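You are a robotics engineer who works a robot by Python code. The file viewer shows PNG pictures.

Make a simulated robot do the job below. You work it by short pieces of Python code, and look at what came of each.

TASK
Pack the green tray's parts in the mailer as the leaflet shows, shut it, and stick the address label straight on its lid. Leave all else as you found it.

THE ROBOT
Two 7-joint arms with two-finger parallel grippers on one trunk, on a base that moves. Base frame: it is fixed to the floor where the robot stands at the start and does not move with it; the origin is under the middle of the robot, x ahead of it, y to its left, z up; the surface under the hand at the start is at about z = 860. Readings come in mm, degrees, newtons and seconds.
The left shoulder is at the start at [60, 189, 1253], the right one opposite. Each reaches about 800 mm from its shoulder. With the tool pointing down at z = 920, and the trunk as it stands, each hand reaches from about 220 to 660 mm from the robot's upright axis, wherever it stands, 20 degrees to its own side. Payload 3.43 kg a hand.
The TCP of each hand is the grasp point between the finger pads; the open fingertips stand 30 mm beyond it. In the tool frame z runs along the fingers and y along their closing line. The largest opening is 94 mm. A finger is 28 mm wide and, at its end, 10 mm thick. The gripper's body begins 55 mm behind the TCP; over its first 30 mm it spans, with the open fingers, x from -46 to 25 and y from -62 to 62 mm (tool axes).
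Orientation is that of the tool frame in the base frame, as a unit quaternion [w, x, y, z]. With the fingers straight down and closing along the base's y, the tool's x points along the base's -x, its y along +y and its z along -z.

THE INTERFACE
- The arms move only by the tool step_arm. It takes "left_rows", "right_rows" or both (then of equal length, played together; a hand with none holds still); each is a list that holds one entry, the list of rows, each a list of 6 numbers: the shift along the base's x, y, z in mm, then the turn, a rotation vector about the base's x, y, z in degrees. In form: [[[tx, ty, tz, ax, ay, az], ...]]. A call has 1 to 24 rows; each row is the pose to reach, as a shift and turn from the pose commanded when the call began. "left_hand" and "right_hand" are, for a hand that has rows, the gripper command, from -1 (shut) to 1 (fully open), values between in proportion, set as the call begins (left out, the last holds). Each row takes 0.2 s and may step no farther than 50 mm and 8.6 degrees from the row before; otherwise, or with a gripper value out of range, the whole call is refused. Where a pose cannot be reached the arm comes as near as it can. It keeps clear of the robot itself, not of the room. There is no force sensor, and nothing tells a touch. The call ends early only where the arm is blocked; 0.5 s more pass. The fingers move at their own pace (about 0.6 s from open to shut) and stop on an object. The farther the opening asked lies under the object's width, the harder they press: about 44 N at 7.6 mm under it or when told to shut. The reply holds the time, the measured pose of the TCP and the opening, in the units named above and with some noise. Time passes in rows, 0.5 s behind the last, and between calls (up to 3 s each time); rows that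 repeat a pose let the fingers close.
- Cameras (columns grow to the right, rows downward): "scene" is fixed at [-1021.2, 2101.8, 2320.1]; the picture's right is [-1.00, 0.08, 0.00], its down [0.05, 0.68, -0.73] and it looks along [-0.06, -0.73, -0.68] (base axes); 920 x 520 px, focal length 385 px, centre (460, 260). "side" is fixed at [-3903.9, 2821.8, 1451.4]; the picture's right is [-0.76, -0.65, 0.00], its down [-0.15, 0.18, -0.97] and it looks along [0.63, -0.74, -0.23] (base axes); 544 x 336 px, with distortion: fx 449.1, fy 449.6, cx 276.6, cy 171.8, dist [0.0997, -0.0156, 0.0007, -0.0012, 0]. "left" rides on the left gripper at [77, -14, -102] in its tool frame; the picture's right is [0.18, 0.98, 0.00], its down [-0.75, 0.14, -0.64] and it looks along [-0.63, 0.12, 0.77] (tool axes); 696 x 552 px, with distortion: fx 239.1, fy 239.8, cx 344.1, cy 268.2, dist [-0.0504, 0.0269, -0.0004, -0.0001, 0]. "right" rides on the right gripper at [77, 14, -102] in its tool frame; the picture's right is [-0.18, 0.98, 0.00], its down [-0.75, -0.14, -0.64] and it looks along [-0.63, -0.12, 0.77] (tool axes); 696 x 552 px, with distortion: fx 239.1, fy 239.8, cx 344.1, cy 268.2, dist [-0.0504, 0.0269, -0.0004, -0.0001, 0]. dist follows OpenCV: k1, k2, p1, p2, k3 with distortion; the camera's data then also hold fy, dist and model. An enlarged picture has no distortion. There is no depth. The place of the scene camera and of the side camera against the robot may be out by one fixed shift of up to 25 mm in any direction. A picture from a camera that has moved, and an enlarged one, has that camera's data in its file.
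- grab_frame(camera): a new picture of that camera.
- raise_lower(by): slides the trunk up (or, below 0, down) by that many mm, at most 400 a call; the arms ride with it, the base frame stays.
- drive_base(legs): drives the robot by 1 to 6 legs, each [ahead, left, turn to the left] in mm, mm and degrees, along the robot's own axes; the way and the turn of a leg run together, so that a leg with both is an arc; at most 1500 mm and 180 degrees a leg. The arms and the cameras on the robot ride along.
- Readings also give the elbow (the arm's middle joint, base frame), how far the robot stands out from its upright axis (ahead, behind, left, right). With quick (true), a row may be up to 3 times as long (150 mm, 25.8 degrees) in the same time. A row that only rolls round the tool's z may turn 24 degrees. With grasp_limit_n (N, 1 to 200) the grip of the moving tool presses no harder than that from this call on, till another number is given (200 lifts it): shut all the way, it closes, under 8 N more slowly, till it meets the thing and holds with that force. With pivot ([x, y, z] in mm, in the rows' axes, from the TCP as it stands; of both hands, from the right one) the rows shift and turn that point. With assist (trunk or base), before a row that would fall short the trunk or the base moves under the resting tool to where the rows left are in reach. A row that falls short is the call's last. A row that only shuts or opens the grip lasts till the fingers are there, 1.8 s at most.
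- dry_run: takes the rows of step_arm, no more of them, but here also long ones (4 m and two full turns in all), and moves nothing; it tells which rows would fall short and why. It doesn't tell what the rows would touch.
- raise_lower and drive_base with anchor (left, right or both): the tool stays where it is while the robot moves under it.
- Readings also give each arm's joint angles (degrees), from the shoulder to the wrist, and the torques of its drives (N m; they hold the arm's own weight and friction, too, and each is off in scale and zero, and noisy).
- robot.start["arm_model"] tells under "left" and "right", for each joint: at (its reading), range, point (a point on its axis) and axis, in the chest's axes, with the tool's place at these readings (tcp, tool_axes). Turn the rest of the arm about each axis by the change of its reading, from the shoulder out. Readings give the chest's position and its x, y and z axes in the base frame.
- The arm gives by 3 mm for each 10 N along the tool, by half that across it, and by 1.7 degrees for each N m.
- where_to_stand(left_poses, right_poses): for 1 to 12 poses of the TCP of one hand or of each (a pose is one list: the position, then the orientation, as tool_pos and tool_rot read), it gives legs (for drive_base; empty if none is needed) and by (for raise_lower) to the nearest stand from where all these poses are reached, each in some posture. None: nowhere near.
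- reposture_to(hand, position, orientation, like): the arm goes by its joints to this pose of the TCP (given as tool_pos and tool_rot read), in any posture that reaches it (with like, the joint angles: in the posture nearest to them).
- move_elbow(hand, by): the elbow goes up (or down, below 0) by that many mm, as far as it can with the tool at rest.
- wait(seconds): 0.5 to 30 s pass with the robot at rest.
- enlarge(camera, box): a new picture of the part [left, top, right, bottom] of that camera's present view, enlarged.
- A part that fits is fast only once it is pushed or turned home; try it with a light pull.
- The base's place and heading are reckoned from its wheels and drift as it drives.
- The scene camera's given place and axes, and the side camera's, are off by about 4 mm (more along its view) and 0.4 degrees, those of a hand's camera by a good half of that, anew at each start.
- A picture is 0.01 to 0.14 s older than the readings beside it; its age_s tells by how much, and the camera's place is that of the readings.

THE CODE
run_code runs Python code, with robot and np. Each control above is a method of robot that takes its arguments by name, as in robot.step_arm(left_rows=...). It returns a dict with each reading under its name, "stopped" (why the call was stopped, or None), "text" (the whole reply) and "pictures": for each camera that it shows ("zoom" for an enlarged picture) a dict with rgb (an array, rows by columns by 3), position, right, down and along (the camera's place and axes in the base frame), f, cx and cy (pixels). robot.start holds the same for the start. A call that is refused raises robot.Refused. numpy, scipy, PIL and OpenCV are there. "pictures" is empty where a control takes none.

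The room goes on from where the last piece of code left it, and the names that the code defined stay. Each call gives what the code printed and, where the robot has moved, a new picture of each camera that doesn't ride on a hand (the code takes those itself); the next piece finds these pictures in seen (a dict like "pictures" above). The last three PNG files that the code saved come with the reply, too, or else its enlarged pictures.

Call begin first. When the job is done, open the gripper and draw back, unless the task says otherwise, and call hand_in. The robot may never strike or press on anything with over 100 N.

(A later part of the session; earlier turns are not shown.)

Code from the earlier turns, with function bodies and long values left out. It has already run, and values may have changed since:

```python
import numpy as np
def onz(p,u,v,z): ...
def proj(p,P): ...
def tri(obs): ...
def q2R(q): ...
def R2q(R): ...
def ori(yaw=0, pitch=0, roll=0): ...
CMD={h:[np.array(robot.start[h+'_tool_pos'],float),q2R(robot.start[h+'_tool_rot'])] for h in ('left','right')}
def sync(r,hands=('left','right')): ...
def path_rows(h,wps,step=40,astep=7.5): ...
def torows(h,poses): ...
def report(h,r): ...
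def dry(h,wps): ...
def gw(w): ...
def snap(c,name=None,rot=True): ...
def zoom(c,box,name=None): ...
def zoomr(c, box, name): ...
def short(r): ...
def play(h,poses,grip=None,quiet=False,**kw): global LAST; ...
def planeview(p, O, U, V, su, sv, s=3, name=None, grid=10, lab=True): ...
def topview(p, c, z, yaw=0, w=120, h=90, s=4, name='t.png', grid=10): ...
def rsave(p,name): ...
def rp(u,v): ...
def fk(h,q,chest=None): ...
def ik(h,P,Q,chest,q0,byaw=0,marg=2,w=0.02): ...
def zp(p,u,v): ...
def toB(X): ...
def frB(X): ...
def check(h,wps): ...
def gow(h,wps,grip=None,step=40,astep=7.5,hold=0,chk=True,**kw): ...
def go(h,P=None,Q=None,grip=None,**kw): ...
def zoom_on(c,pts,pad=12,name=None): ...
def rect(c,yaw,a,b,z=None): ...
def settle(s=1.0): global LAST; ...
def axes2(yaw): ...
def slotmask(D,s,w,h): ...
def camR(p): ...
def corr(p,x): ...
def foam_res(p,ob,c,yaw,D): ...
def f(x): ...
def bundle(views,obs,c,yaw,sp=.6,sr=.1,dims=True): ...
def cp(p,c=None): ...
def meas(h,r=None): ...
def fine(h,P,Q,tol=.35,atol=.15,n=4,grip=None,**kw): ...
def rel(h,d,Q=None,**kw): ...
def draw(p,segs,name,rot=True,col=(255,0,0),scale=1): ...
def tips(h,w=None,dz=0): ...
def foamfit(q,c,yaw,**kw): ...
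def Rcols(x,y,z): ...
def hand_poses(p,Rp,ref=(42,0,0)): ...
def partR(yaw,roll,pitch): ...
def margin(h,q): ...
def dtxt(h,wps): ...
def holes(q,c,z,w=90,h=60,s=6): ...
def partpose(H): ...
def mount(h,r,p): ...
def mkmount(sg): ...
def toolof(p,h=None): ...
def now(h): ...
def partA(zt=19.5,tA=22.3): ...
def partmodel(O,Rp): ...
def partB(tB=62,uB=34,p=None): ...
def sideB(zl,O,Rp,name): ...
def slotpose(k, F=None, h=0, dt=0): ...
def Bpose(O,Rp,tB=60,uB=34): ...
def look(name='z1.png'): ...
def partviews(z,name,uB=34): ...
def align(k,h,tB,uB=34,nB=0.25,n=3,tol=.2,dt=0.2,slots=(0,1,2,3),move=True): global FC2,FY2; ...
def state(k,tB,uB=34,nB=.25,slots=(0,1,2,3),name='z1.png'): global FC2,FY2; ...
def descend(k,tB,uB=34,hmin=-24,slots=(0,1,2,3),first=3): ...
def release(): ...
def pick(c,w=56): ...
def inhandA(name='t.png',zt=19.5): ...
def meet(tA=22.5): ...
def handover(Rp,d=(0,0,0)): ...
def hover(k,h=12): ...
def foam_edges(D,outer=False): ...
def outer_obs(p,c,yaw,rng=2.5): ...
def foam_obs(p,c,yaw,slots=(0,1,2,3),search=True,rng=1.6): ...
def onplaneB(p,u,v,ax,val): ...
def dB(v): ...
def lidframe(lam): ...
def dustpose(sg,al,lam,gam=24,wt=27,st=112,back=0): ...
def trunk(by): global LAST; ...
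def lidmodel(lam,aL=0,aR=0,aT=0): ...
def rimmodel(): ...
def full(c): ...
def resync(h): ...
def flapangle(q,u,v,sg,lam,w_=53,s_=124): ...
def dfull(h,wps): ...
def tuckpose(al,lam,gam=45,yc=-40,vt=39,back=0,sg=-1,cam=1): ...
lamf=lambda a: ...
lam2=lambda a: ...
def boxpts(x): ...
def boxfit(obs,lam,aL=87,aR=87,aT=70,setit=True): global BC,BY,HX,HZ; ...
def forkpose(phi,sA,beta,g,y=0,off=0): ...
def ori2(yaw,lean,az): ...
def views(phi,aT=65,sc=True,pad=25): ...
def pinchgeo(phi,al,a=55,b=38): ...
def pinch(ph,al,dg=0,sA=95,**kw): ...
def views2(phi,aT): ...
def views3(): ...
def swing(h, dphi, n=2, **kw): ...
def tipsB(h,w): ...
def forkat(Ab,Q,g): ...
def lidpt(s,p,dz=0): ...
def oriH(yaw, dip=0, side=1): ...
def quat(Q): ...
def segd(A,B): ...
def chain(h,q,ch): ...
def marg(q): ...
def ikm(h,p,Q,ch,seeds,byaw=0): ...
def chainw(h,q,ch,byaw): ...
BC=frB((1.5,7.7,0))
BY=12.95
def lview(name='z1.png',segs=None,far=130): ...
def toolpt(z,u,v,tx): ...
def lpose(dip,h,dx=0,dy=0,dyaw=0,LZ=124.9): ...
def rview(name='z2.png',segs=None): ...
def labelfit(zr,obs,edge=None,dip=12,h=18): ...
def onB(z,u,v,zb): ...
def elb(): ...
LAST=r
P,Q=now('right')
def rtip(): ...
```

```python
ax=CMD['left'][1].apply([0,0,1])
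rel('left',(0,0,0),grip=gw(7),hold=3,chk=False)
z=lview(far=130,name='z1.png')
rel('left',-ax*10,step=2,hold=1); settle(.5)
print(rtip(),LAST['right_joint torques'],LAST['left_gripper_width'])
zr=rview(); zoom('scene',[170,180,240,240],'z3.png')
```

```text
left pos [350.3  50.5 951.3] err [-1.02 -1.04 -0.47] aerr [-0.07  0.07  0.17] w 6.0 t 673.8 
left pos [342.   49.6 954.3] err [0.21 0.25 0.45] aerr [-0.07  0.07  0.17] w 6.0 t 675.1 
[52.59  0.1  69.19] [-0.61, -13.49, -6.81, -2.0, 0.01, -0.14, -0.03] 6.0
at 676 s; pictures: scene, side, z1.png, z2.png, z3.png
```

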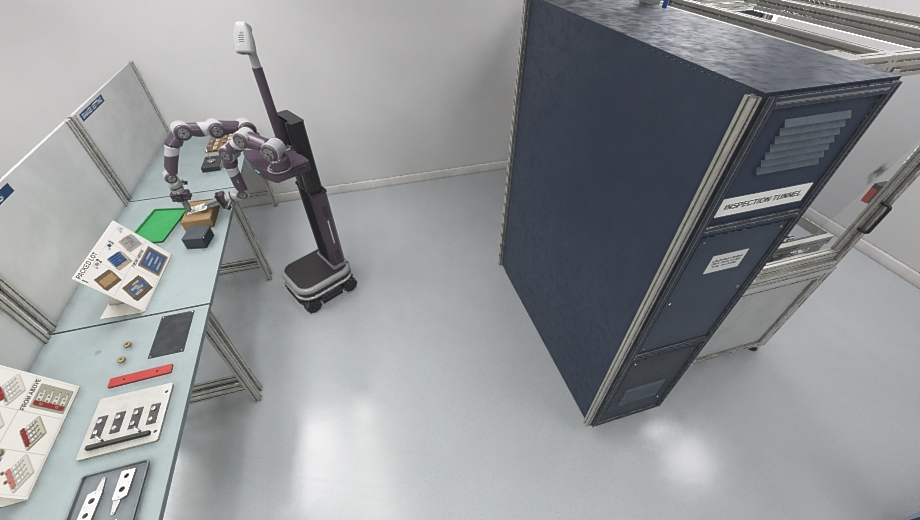

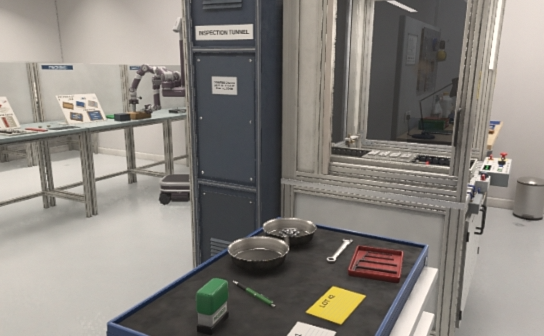

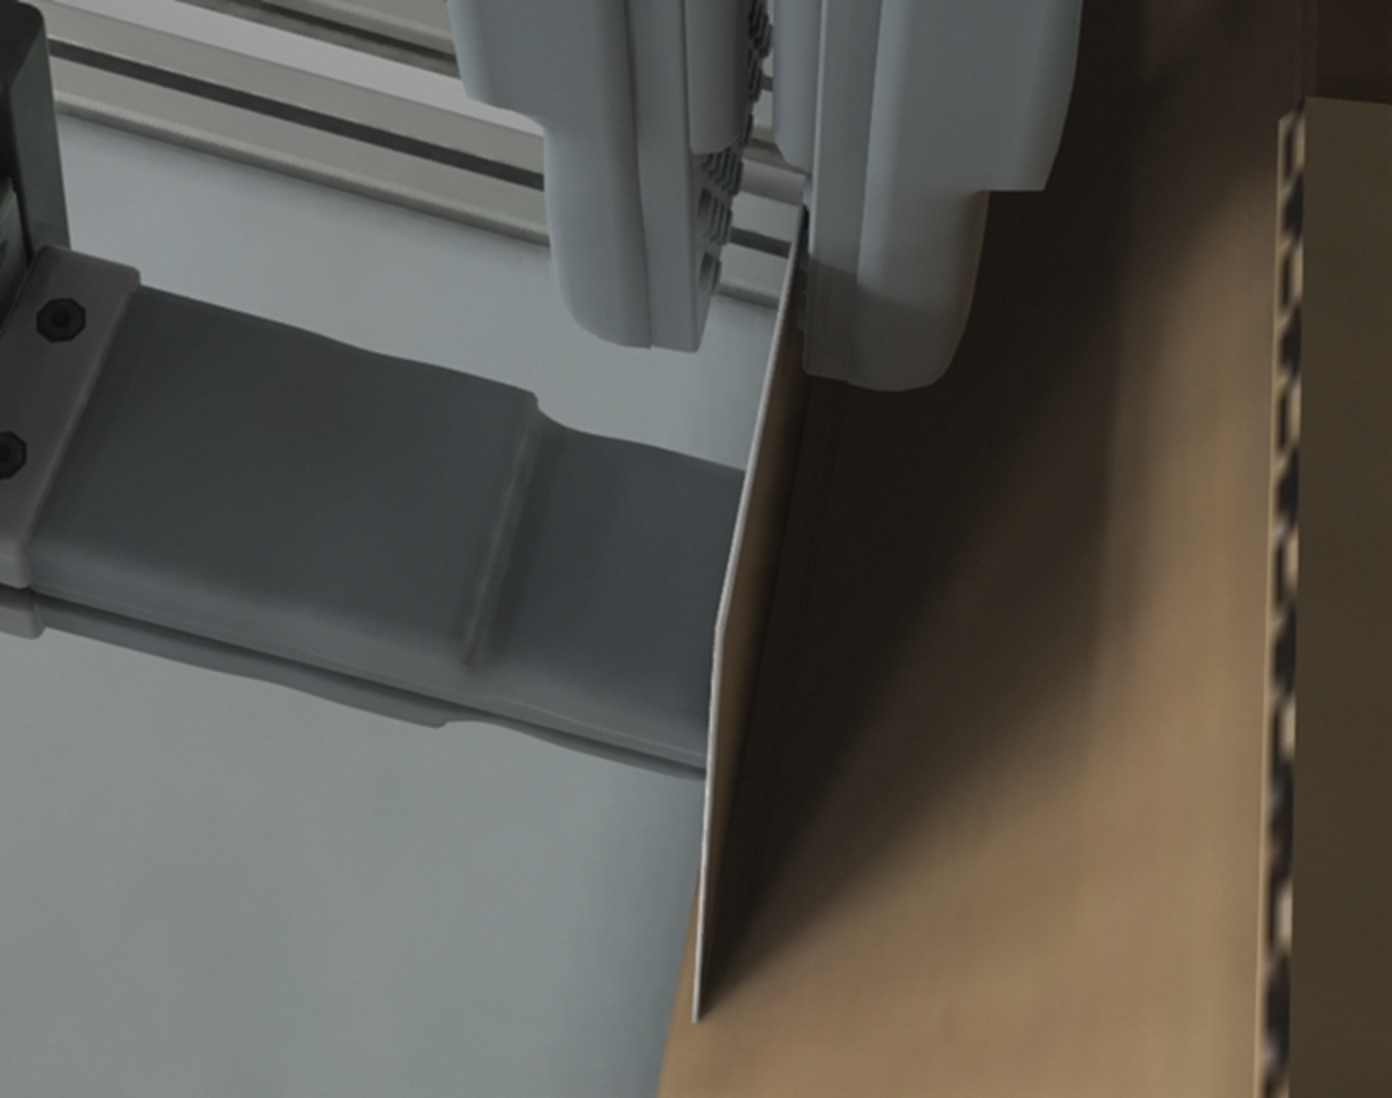

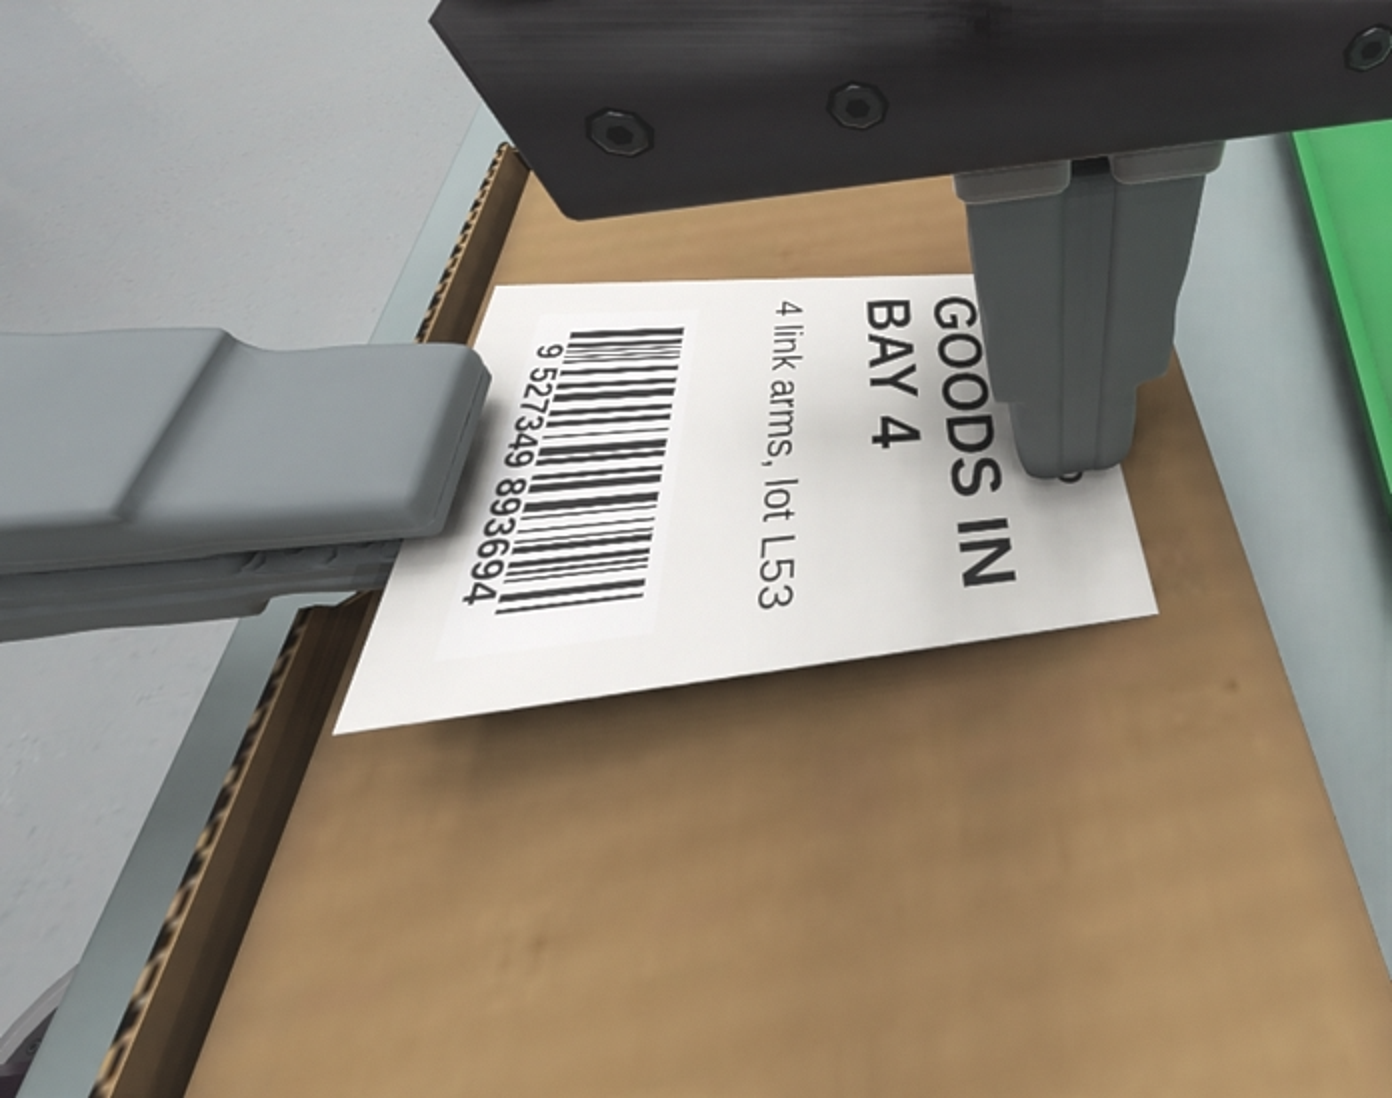

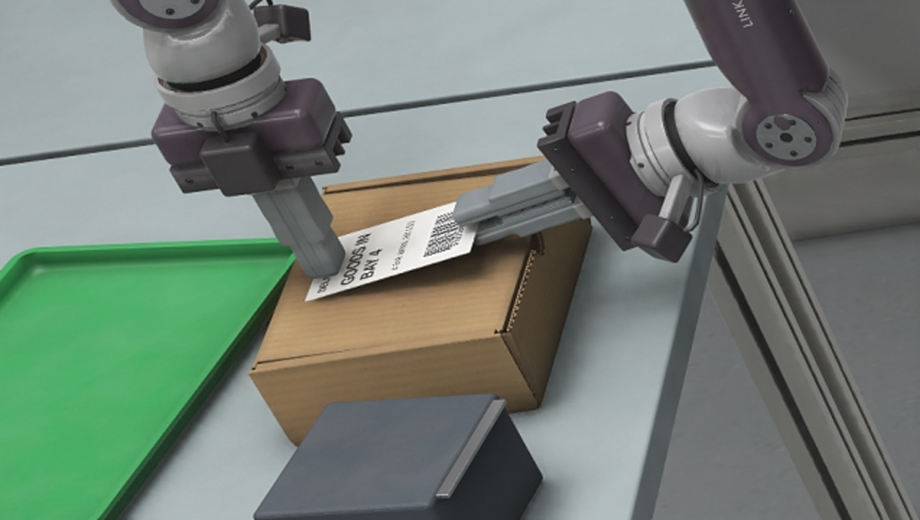

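```python
rel('left',-ax*14,step=1.5,hold=1); rel('left',-ax*14+[0,0,6],step=5,hold=1); settle(.5)
print(rtip(),LAST['right_joint torques'],elb())
z=lview(far=160,name='z1.png'); zr=rview(); zoom('scene',[170,180,240,240],'z3.png')
```

```text
left pos [327.8  46.  955.4] err [-0.65 -0.28 -1.36] aerr [-0.06 -0.05  0.16] w 5.9 t 677.9 
left pos [314.9  42.5 965.2] err [-0.2  -0.71 -0.47] aerr [-0.07  0.07  0.17] w 5.9 t 679.0 
[53.1   1.32 66.39] [-0.69, -16.14, -8.58, -2.72, 0.07, 0.04, -0.03] [208.64 -37.81 -26.1 ]
at 680 s; pictures: scene, side, z1.png, z2.png, z3.png
```

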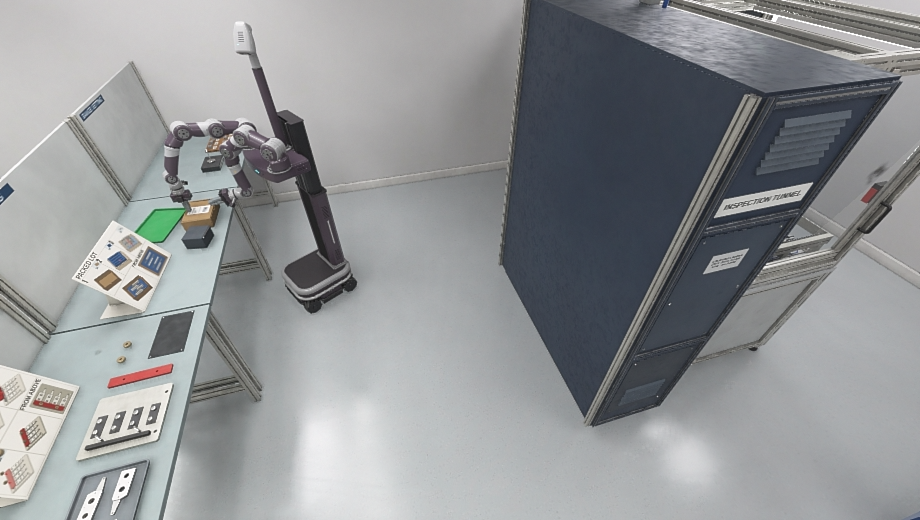

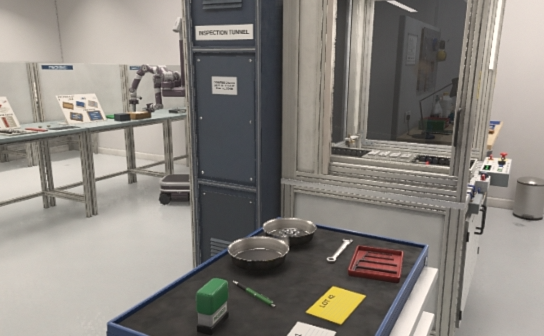

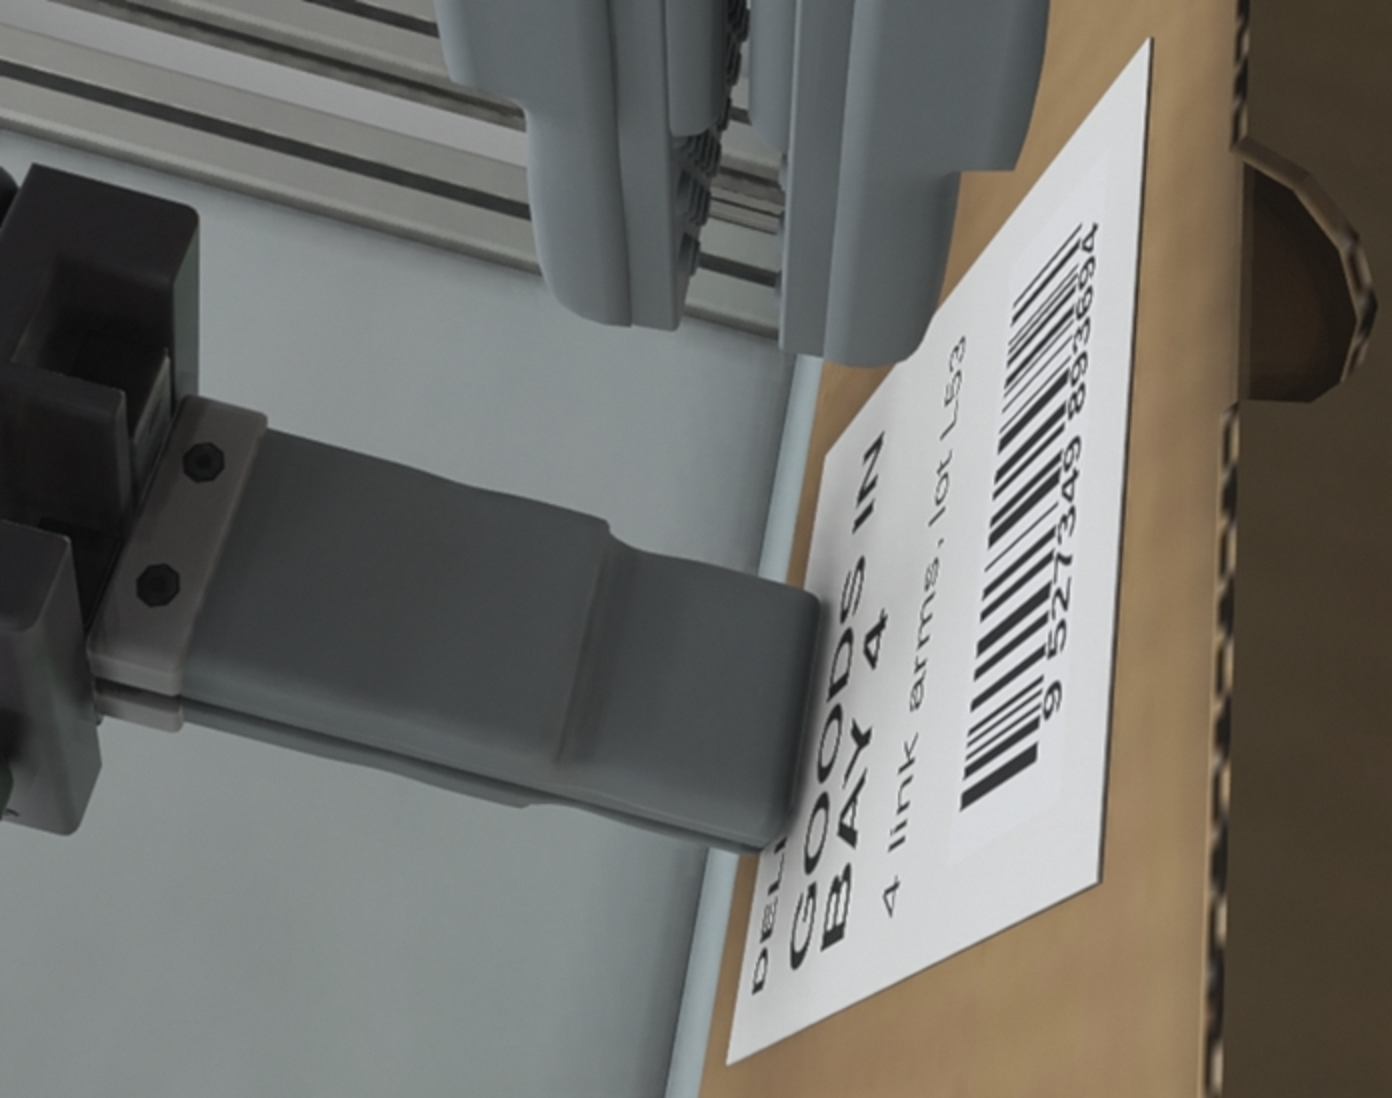

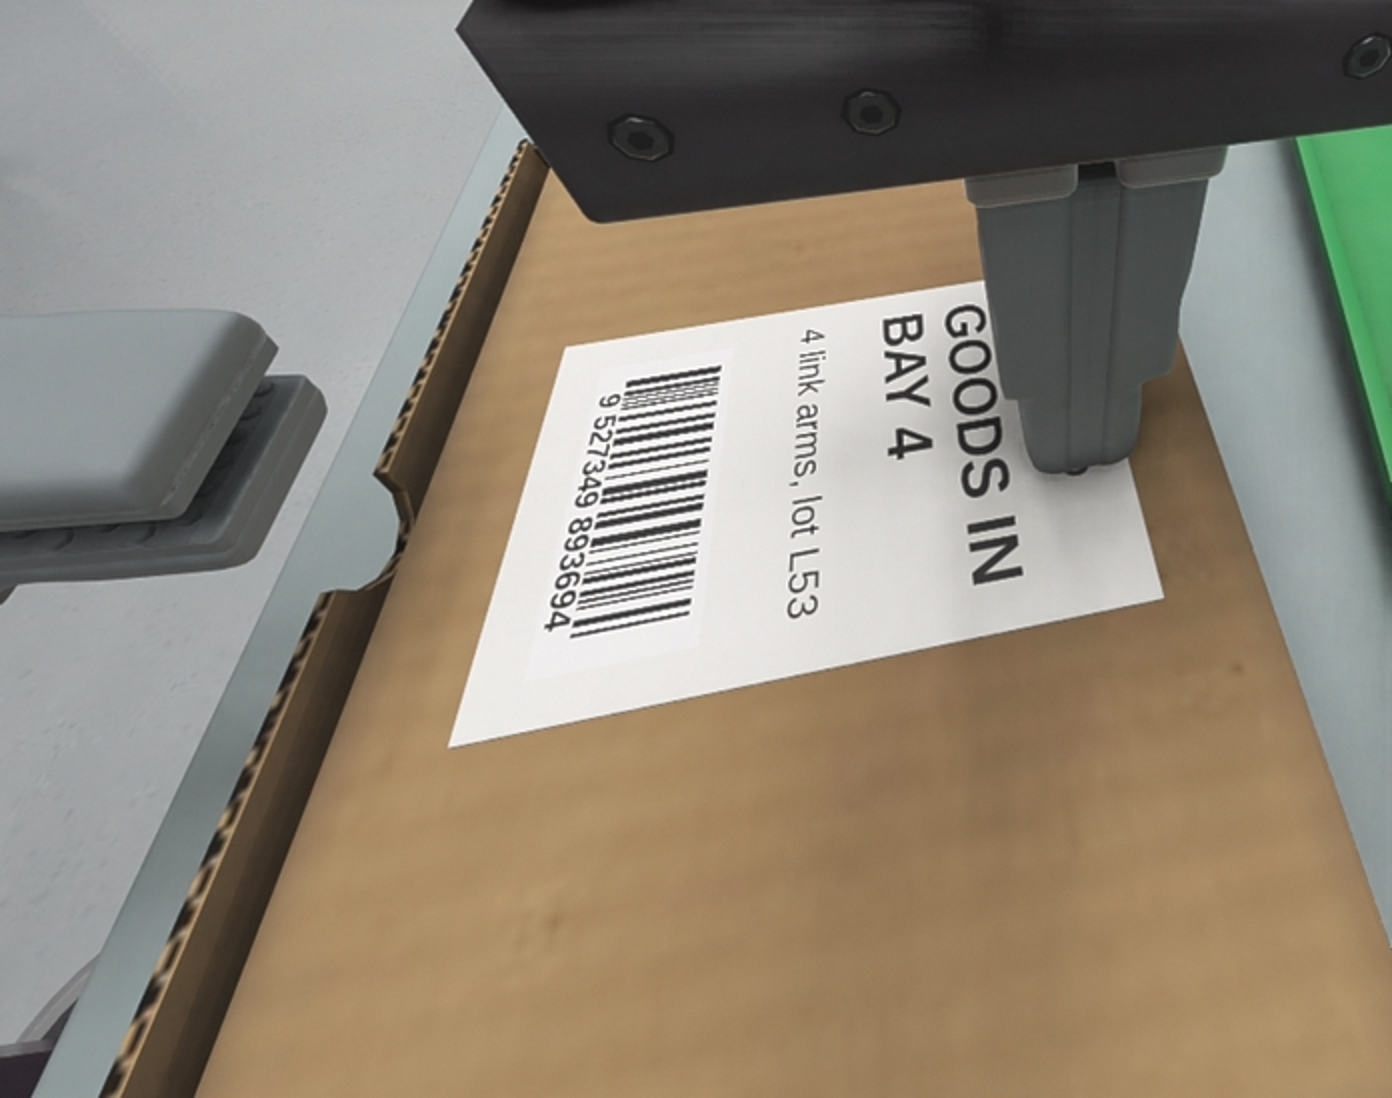

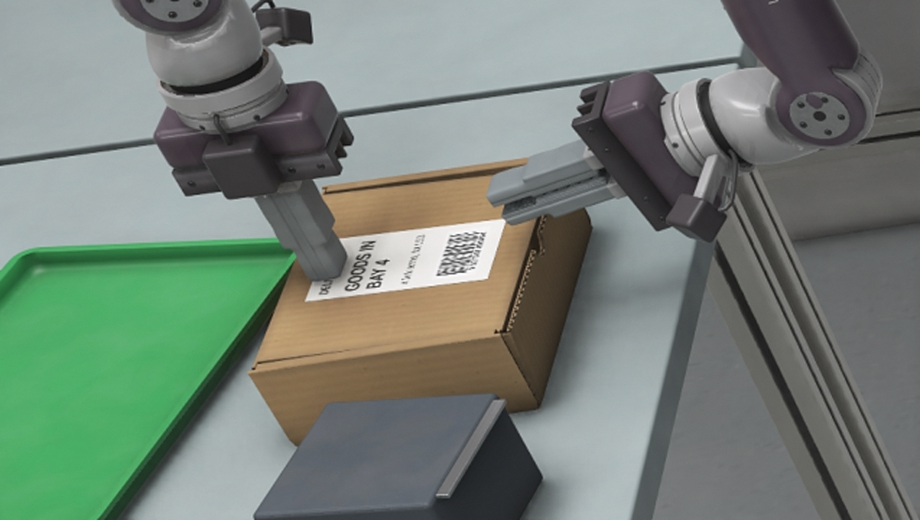

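```python
NL=onB(zr,565,347,63.3); NR=onB(zr,448,747,63.3); FR=onB(zr,1164,597,66); eL=onB(zr,982,281,65.5)
print(NL,NR,FR,eL)
ang=lambda a,b: np.degrees(np.arctan2(b[1]-a[1],b[0]-a[0]))
print('label near edge',ang(NR,NL)-90,'right',ang(NR,FR),'left',ang(NL,eL))
a=onB(zr,548,175,62.5); b=onB(zr,198,1095,62.5); print('lid front',a,b,ang(b,a)-90)
a=onB(zr,1181,335,65.5); b=onB(zr,1390,945,65.5); print('lid back',a,b,ang(b,a)-90)
topview(cp(zr),BC[:2],924.5,yaw=BY,w=110,h=90,s=5,name='t.png')
```

```text
[-50.96  36.28  63.3 ] [-50.85 -38.3   63.3 ] [ 61.47 -37.81  66.  ] [39.15 36.6  65.5 ]
label near edge 0.08326033477828787 right 0.2543079401472137 left 0.206414634640162
lid front [-68.9   95.62  62.5 ] [-68.99 -71.54  62.5 ] -0.031247664599590053
lid back [79.53 13.9  65.5 ] [ 79.08 -85.4   65.5 ] -0.26238320203091803
at 680 s; pictures: t.png
```

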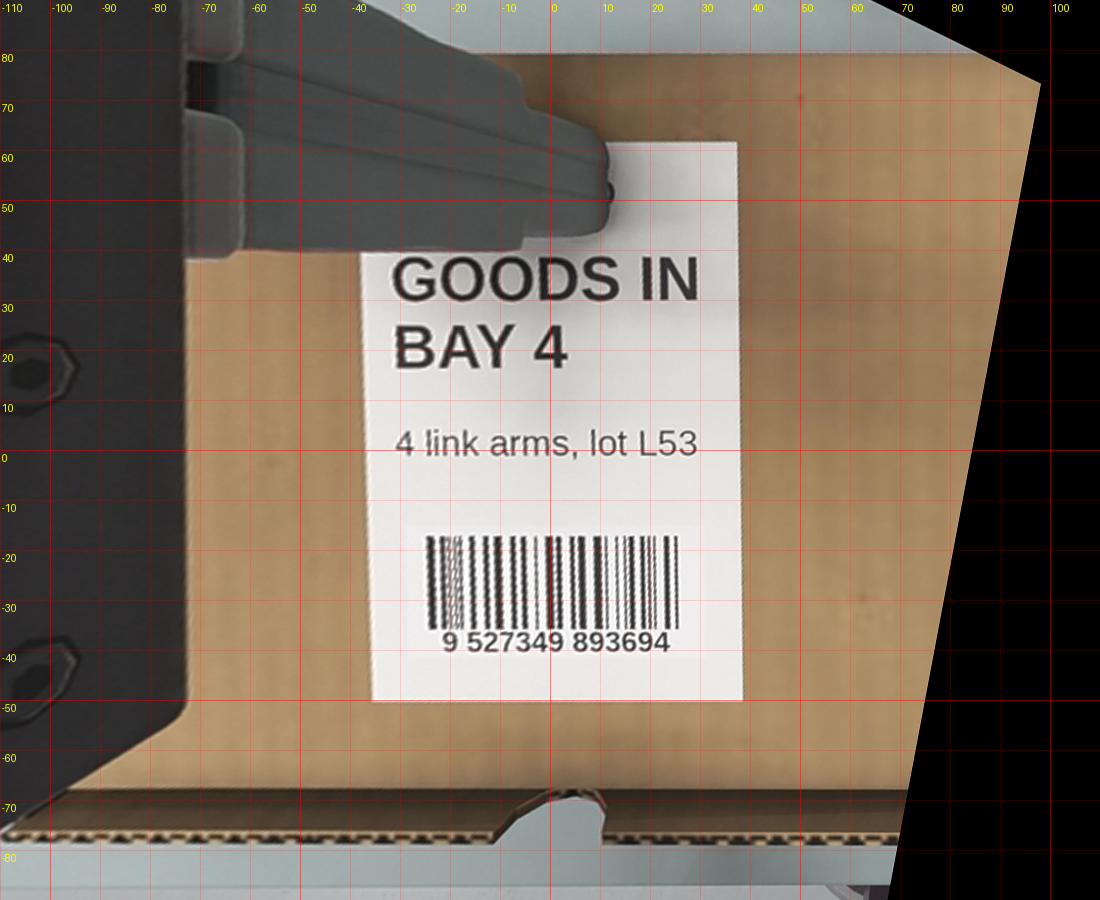

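```python
rel('right',(0,0,-4),step=1.5,hold=4,chk=False); settle(1.0)
print(rtip(),toB(CMD['right'][0])[2]-30,LAST['right_joint torques'])
rel('right',(0,0,14),step=4,hold=1,chk=False)
gow('left',[(frB((-105,40,135)),oriH(BY,12,1)),(np.array([225,200,1010.]),oriH(10,14,1))],grip=gw(60),step=20,astep=3,hold=1)
print(elb(),LAST['chest position'],rtip())
zoom('scene',[170,180,240,240],'z3.png')
```

```text
right pos [463.5  79.5 955.1] err [-0.12  3.27  4.1 ] aerr [-0.03 -0.41 -0.04] w 0.1 t 681.0 
[51.11  0.46 65.63] 61.0 [-1.08, -13.27, -6.88, -2.12, 0.19, -0.14, -0.01]
right pos [461.8  79.3 966.8] err [-1.82  3.07  1.8 ] aerr [ 0.02 -0.16 -0.04] w 0.1 t 683.1 
left pos [ 224.8  198.1 1009.3] err [-0.2 -1.9 -0.7] aerr [0.28 0.04 0.31] w 59.9 t 686.0 
[306.58 123.07  20.2 ] [-75.6, -107.1, 1308.0] [51.6   1.3  75.43]
at 686 s; pictures: scene, side, z3.png
```

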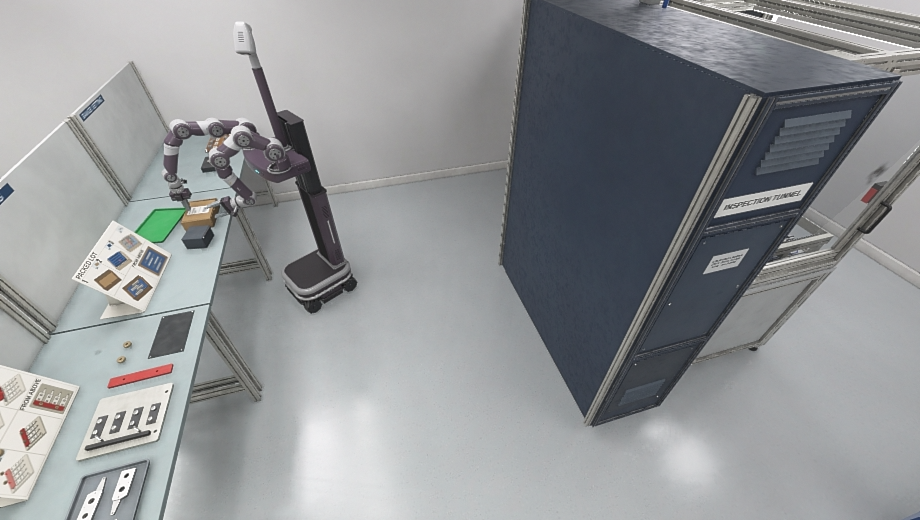

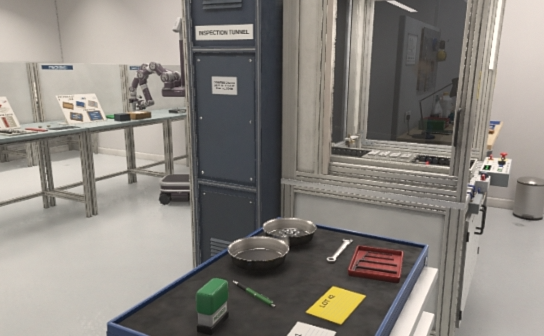

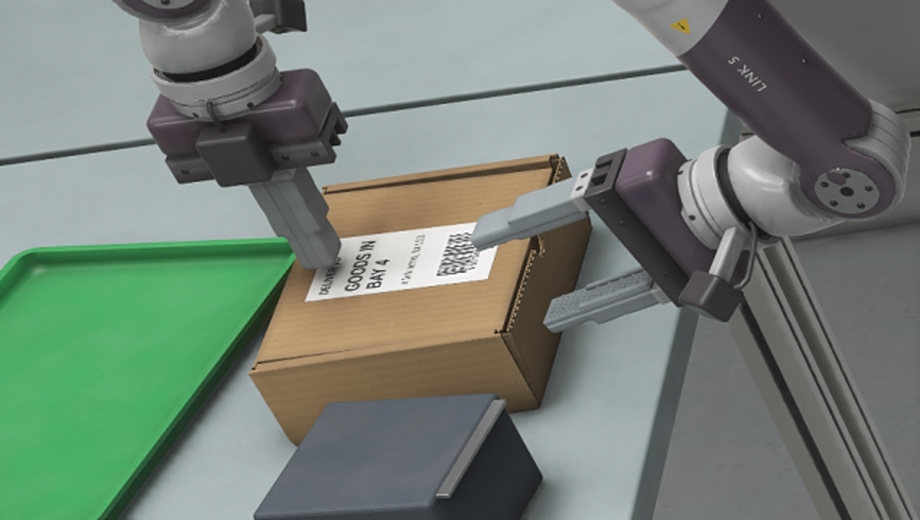

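```python
Qp=ori(BY+90)
go('right',frB((6,-1.5,103)),Qp,step=12,hold=1); print(rtip(),LAST['right_joint torques'])
for zt in (63,61,59.5,58):
    go('right',frB((6,-1.5,30+zt)),Qp,step=2.5,hold=2,chk=False,quiet=True); settle(.5)
    print(zt,rtip(),LAST['right_joint torques'])
zr=rview(); zoom('scene',[170,180,240,240],'z3.png')
```

```text
right pos [415.8  67.9 964.3] err [-2.24  3.17  1.3 ] aerr [ 0.04 -0.32 -0.04] w 0.1 t 687.3 
[ 4.68  1.33 75.2 ] [-0.57, -14.59, -8.09, -2.41, 0.12, 0.14, -0.05]
63 [ 5.11 -0.28 64.78] [-0.89, -14.7, -7.69, -2.03, 0.14, -0.08, -0.02]
61 [ 5.13 -0.2  64.67] [-1.26, -13.69, -7.2, -1.98, 0.16, -0.25, -0.04]
59.5 [ 5.09 -0.19 64.57] [-1.44, -12.36, -6.27, -1.86, 0.17, -0.34, -0.05]
58 [ 4.47  0.57 63.81] [-1.53, -10.54, -5.3, -1.54, 0.21, -0.49, -0.05]
at 693 s; pictures: scene, side, z2.png, z3.png
```

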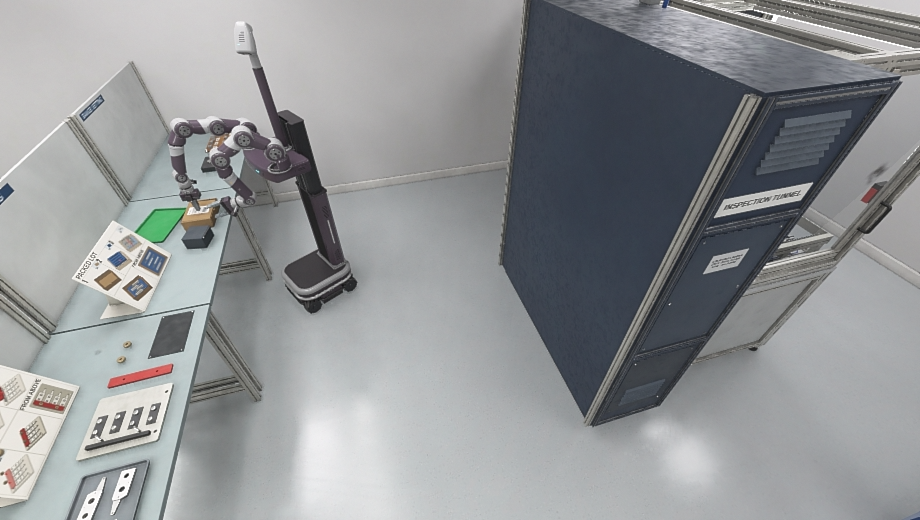

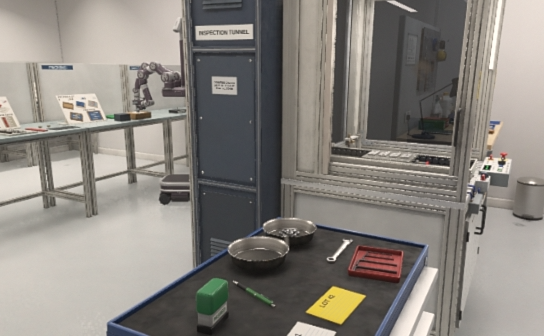

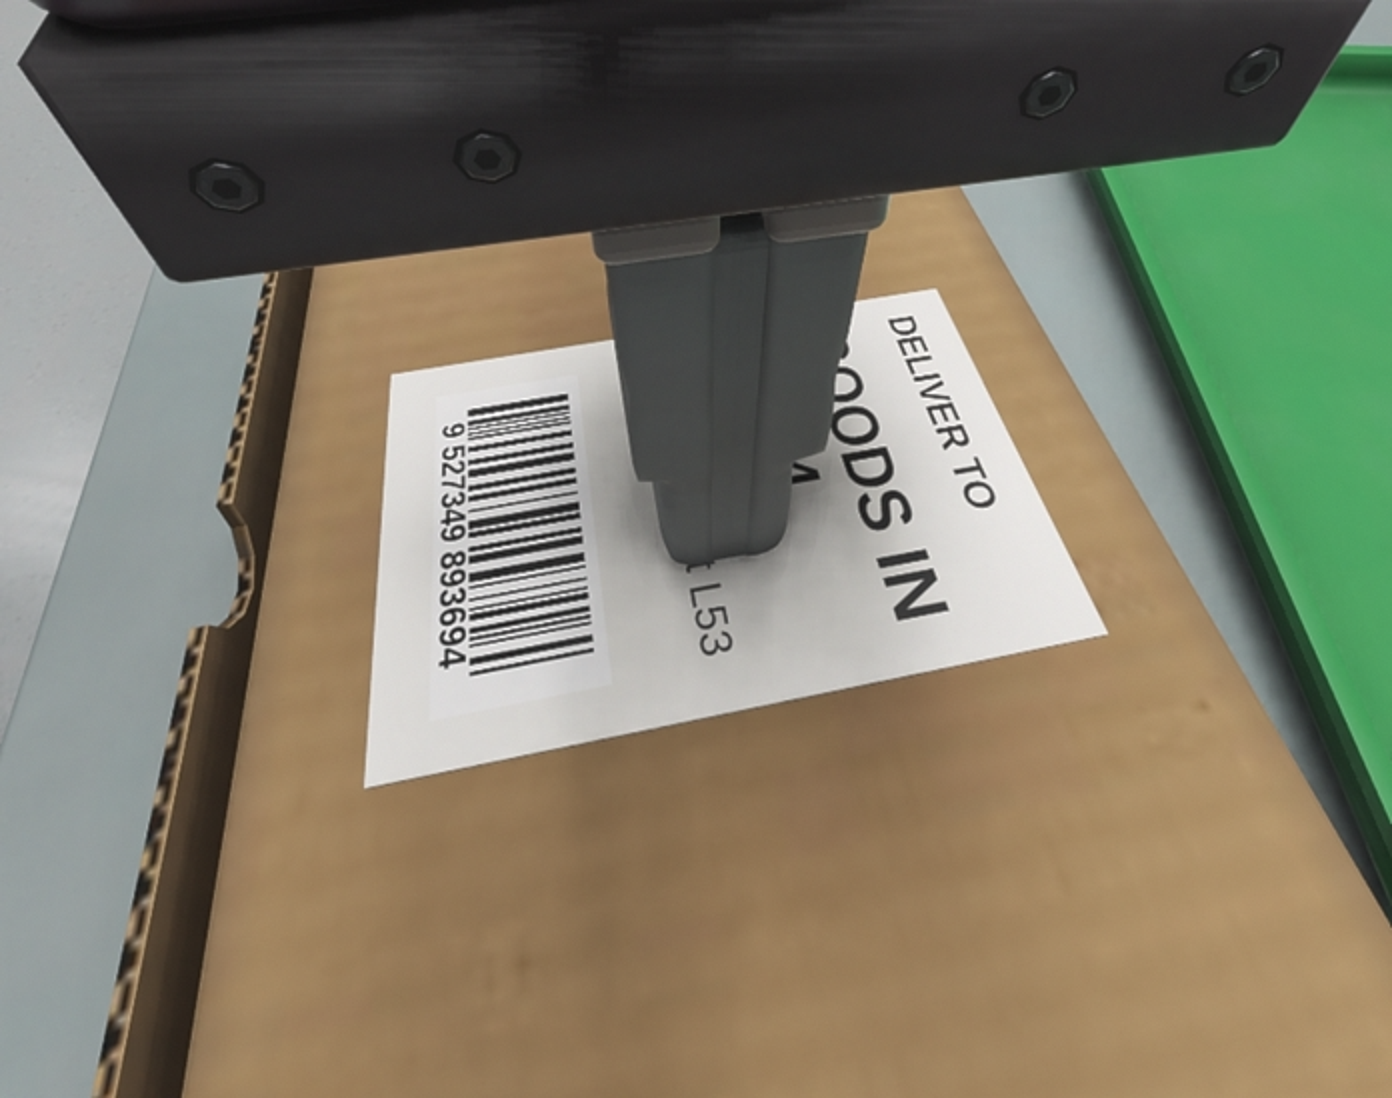

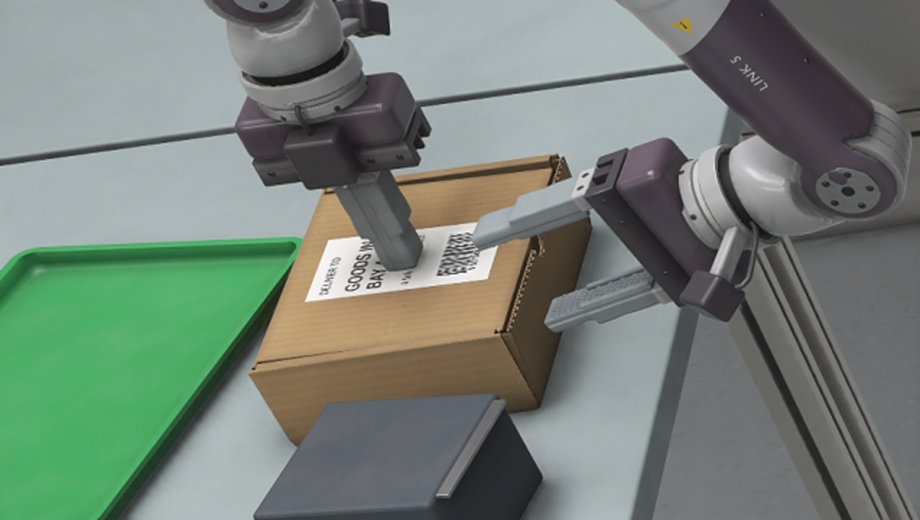

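```python
def press(x,y,over=6.3):
    zs=64.6+0.03*(x-5)
    c=toB(CMD['right'][0])
    gow('right',[(frB((c[0],c[1],30+zs+8)),Qp),(frB((x,y,30+zs+8)),Qp),(frB((x,y,30+zs+1)),Qp)],step=10,hold=1,quiet=True)
    t0=LAST['right_joint torques'][1]
    go('right',frB((x,y,30+zs-over)),Qp,step=2,hold=4,chk=False,quiet=True)
    print((x,y),rtip(),'dtorque',round(LAST['right_joint torques'][1]-t0,1))
for x,y in [(-37,-2),(-37,-22),(-37,19),(6,19),(49,19),(49,-22),(6,-22)]: press(x,y)
c=toB(CMD['right'][0]); go('right',frB((c[0],c[1],125)),Qp,step=8,hold=1)
zr=rview(); zoom('scene',[170,180,240,240],'z3.png')
```

```text
(-37, -2) [-37.16   0.04  63.01] dtorque 3.8
(-37, -22) [-39.64 -20.01  63.31] dtorque 3.6
(-37, 19) [-37.04  20.2   63.34] dtorque 4.4
(6, 19) [ 5.82 21.07 64.71] dtorque 5.2
(49, 19) [46.41 22.33 65.17] dtorque 4.6
(49, -22) [ 47.41 -20.05  66.48] dtorque 4.3
(6, -22) [  3.98 -21.17  64.38] dtorque 3.7
right pos [420.9  47.1 985.9] err [-1.73  2.35  0.9 ] aerr [ 0.02 -0.16 -0.04] w 0.1 t 719.7
at 720 s; pictures: scene, side, z2.png, z3.png
```

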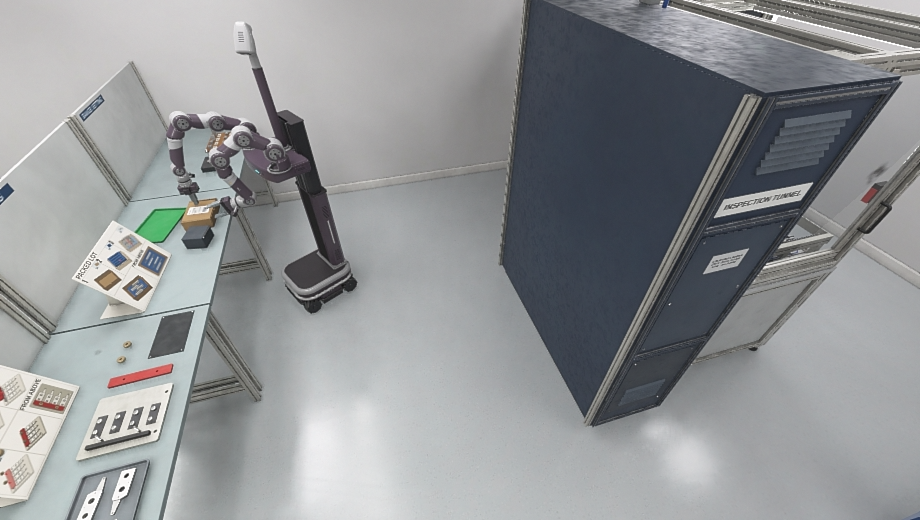

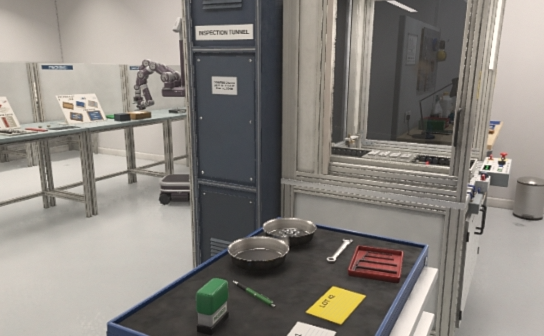

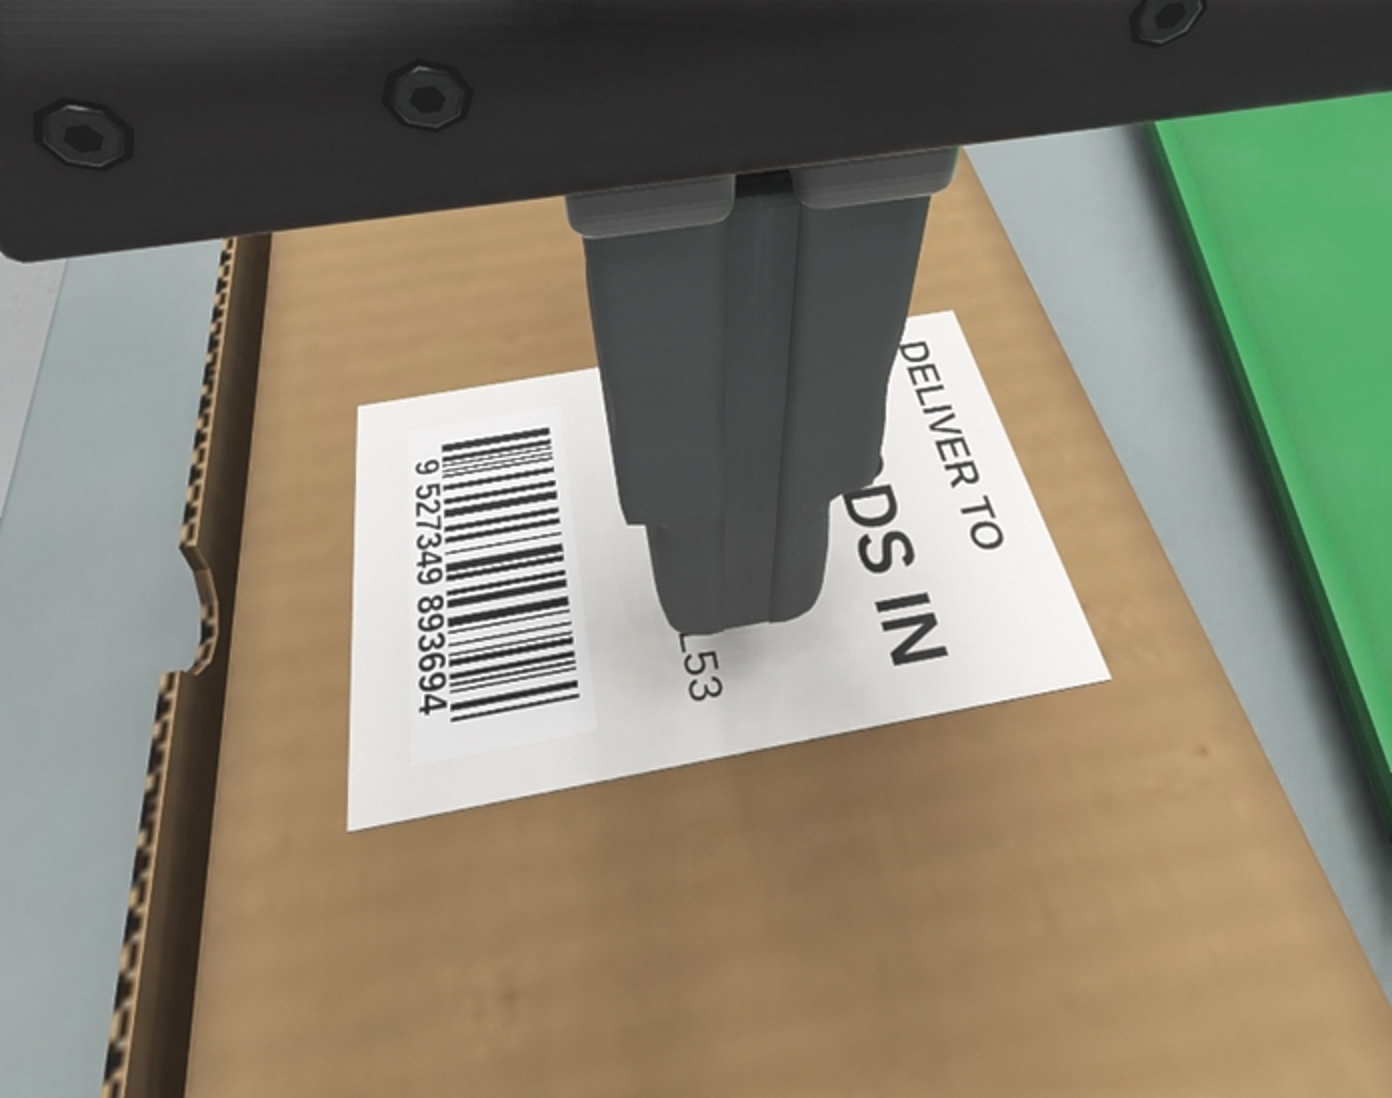

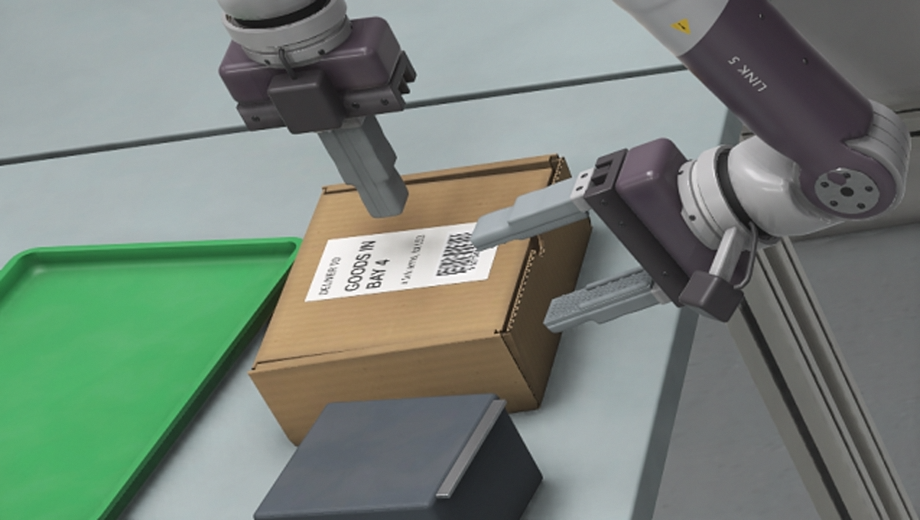

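```python
def shot(name):
    go('right',frB((6,0,170)),Qp,grip=1,step=20,hold=2,quiet=True); settle(.5)
    z=zoom_on('right',np.array([frB((a,b,65)) for a in (-90,90) for b in (-70,120)]),pad=6)
    topview(cp(z),BC[:2],924.5,yaw=BY,w=125,h=90,s=5,name=name); return z
A1=shot('t1.png')
gow('right',[(frB((6,-6,115)),Qp),(frB((6,-6,97)),Qp)],grip=-1,step=12,hold=2,quiet=True); t0=LAST['right_joint torques']
go('right',frB((6,-6,30+61)),Qp,step=2,hold=2,chk=False,quiet=True); print(rtip(),t0,LAST['right_joint torques'])
go('right',frB((6,2,30+61)),Qp,step=1.5,hold=2,chk=False,quiet=True); print(rtip(),LAST['right_joint torques'])
go('right',frB((6,2,110)),Qp,step=5,chk=False,quiet=True)
A2=shot('t2.png')
```

```text
[ 3.79 -4.24 63.89] [-0.74, -14.94, -7.84, -1.92, 0.0, -0.01, 0.0] [-0.23, -12.46, -6.47, -1.75, 0.06, -0.02, -0.06]
[ 4.51  2.8  64.65] [-1.33, -13.05, -7.25, -2.56, 0.32, -0.41, -0.11]
at 729 s; pictures: scene, side, t1.png, t2.png
```

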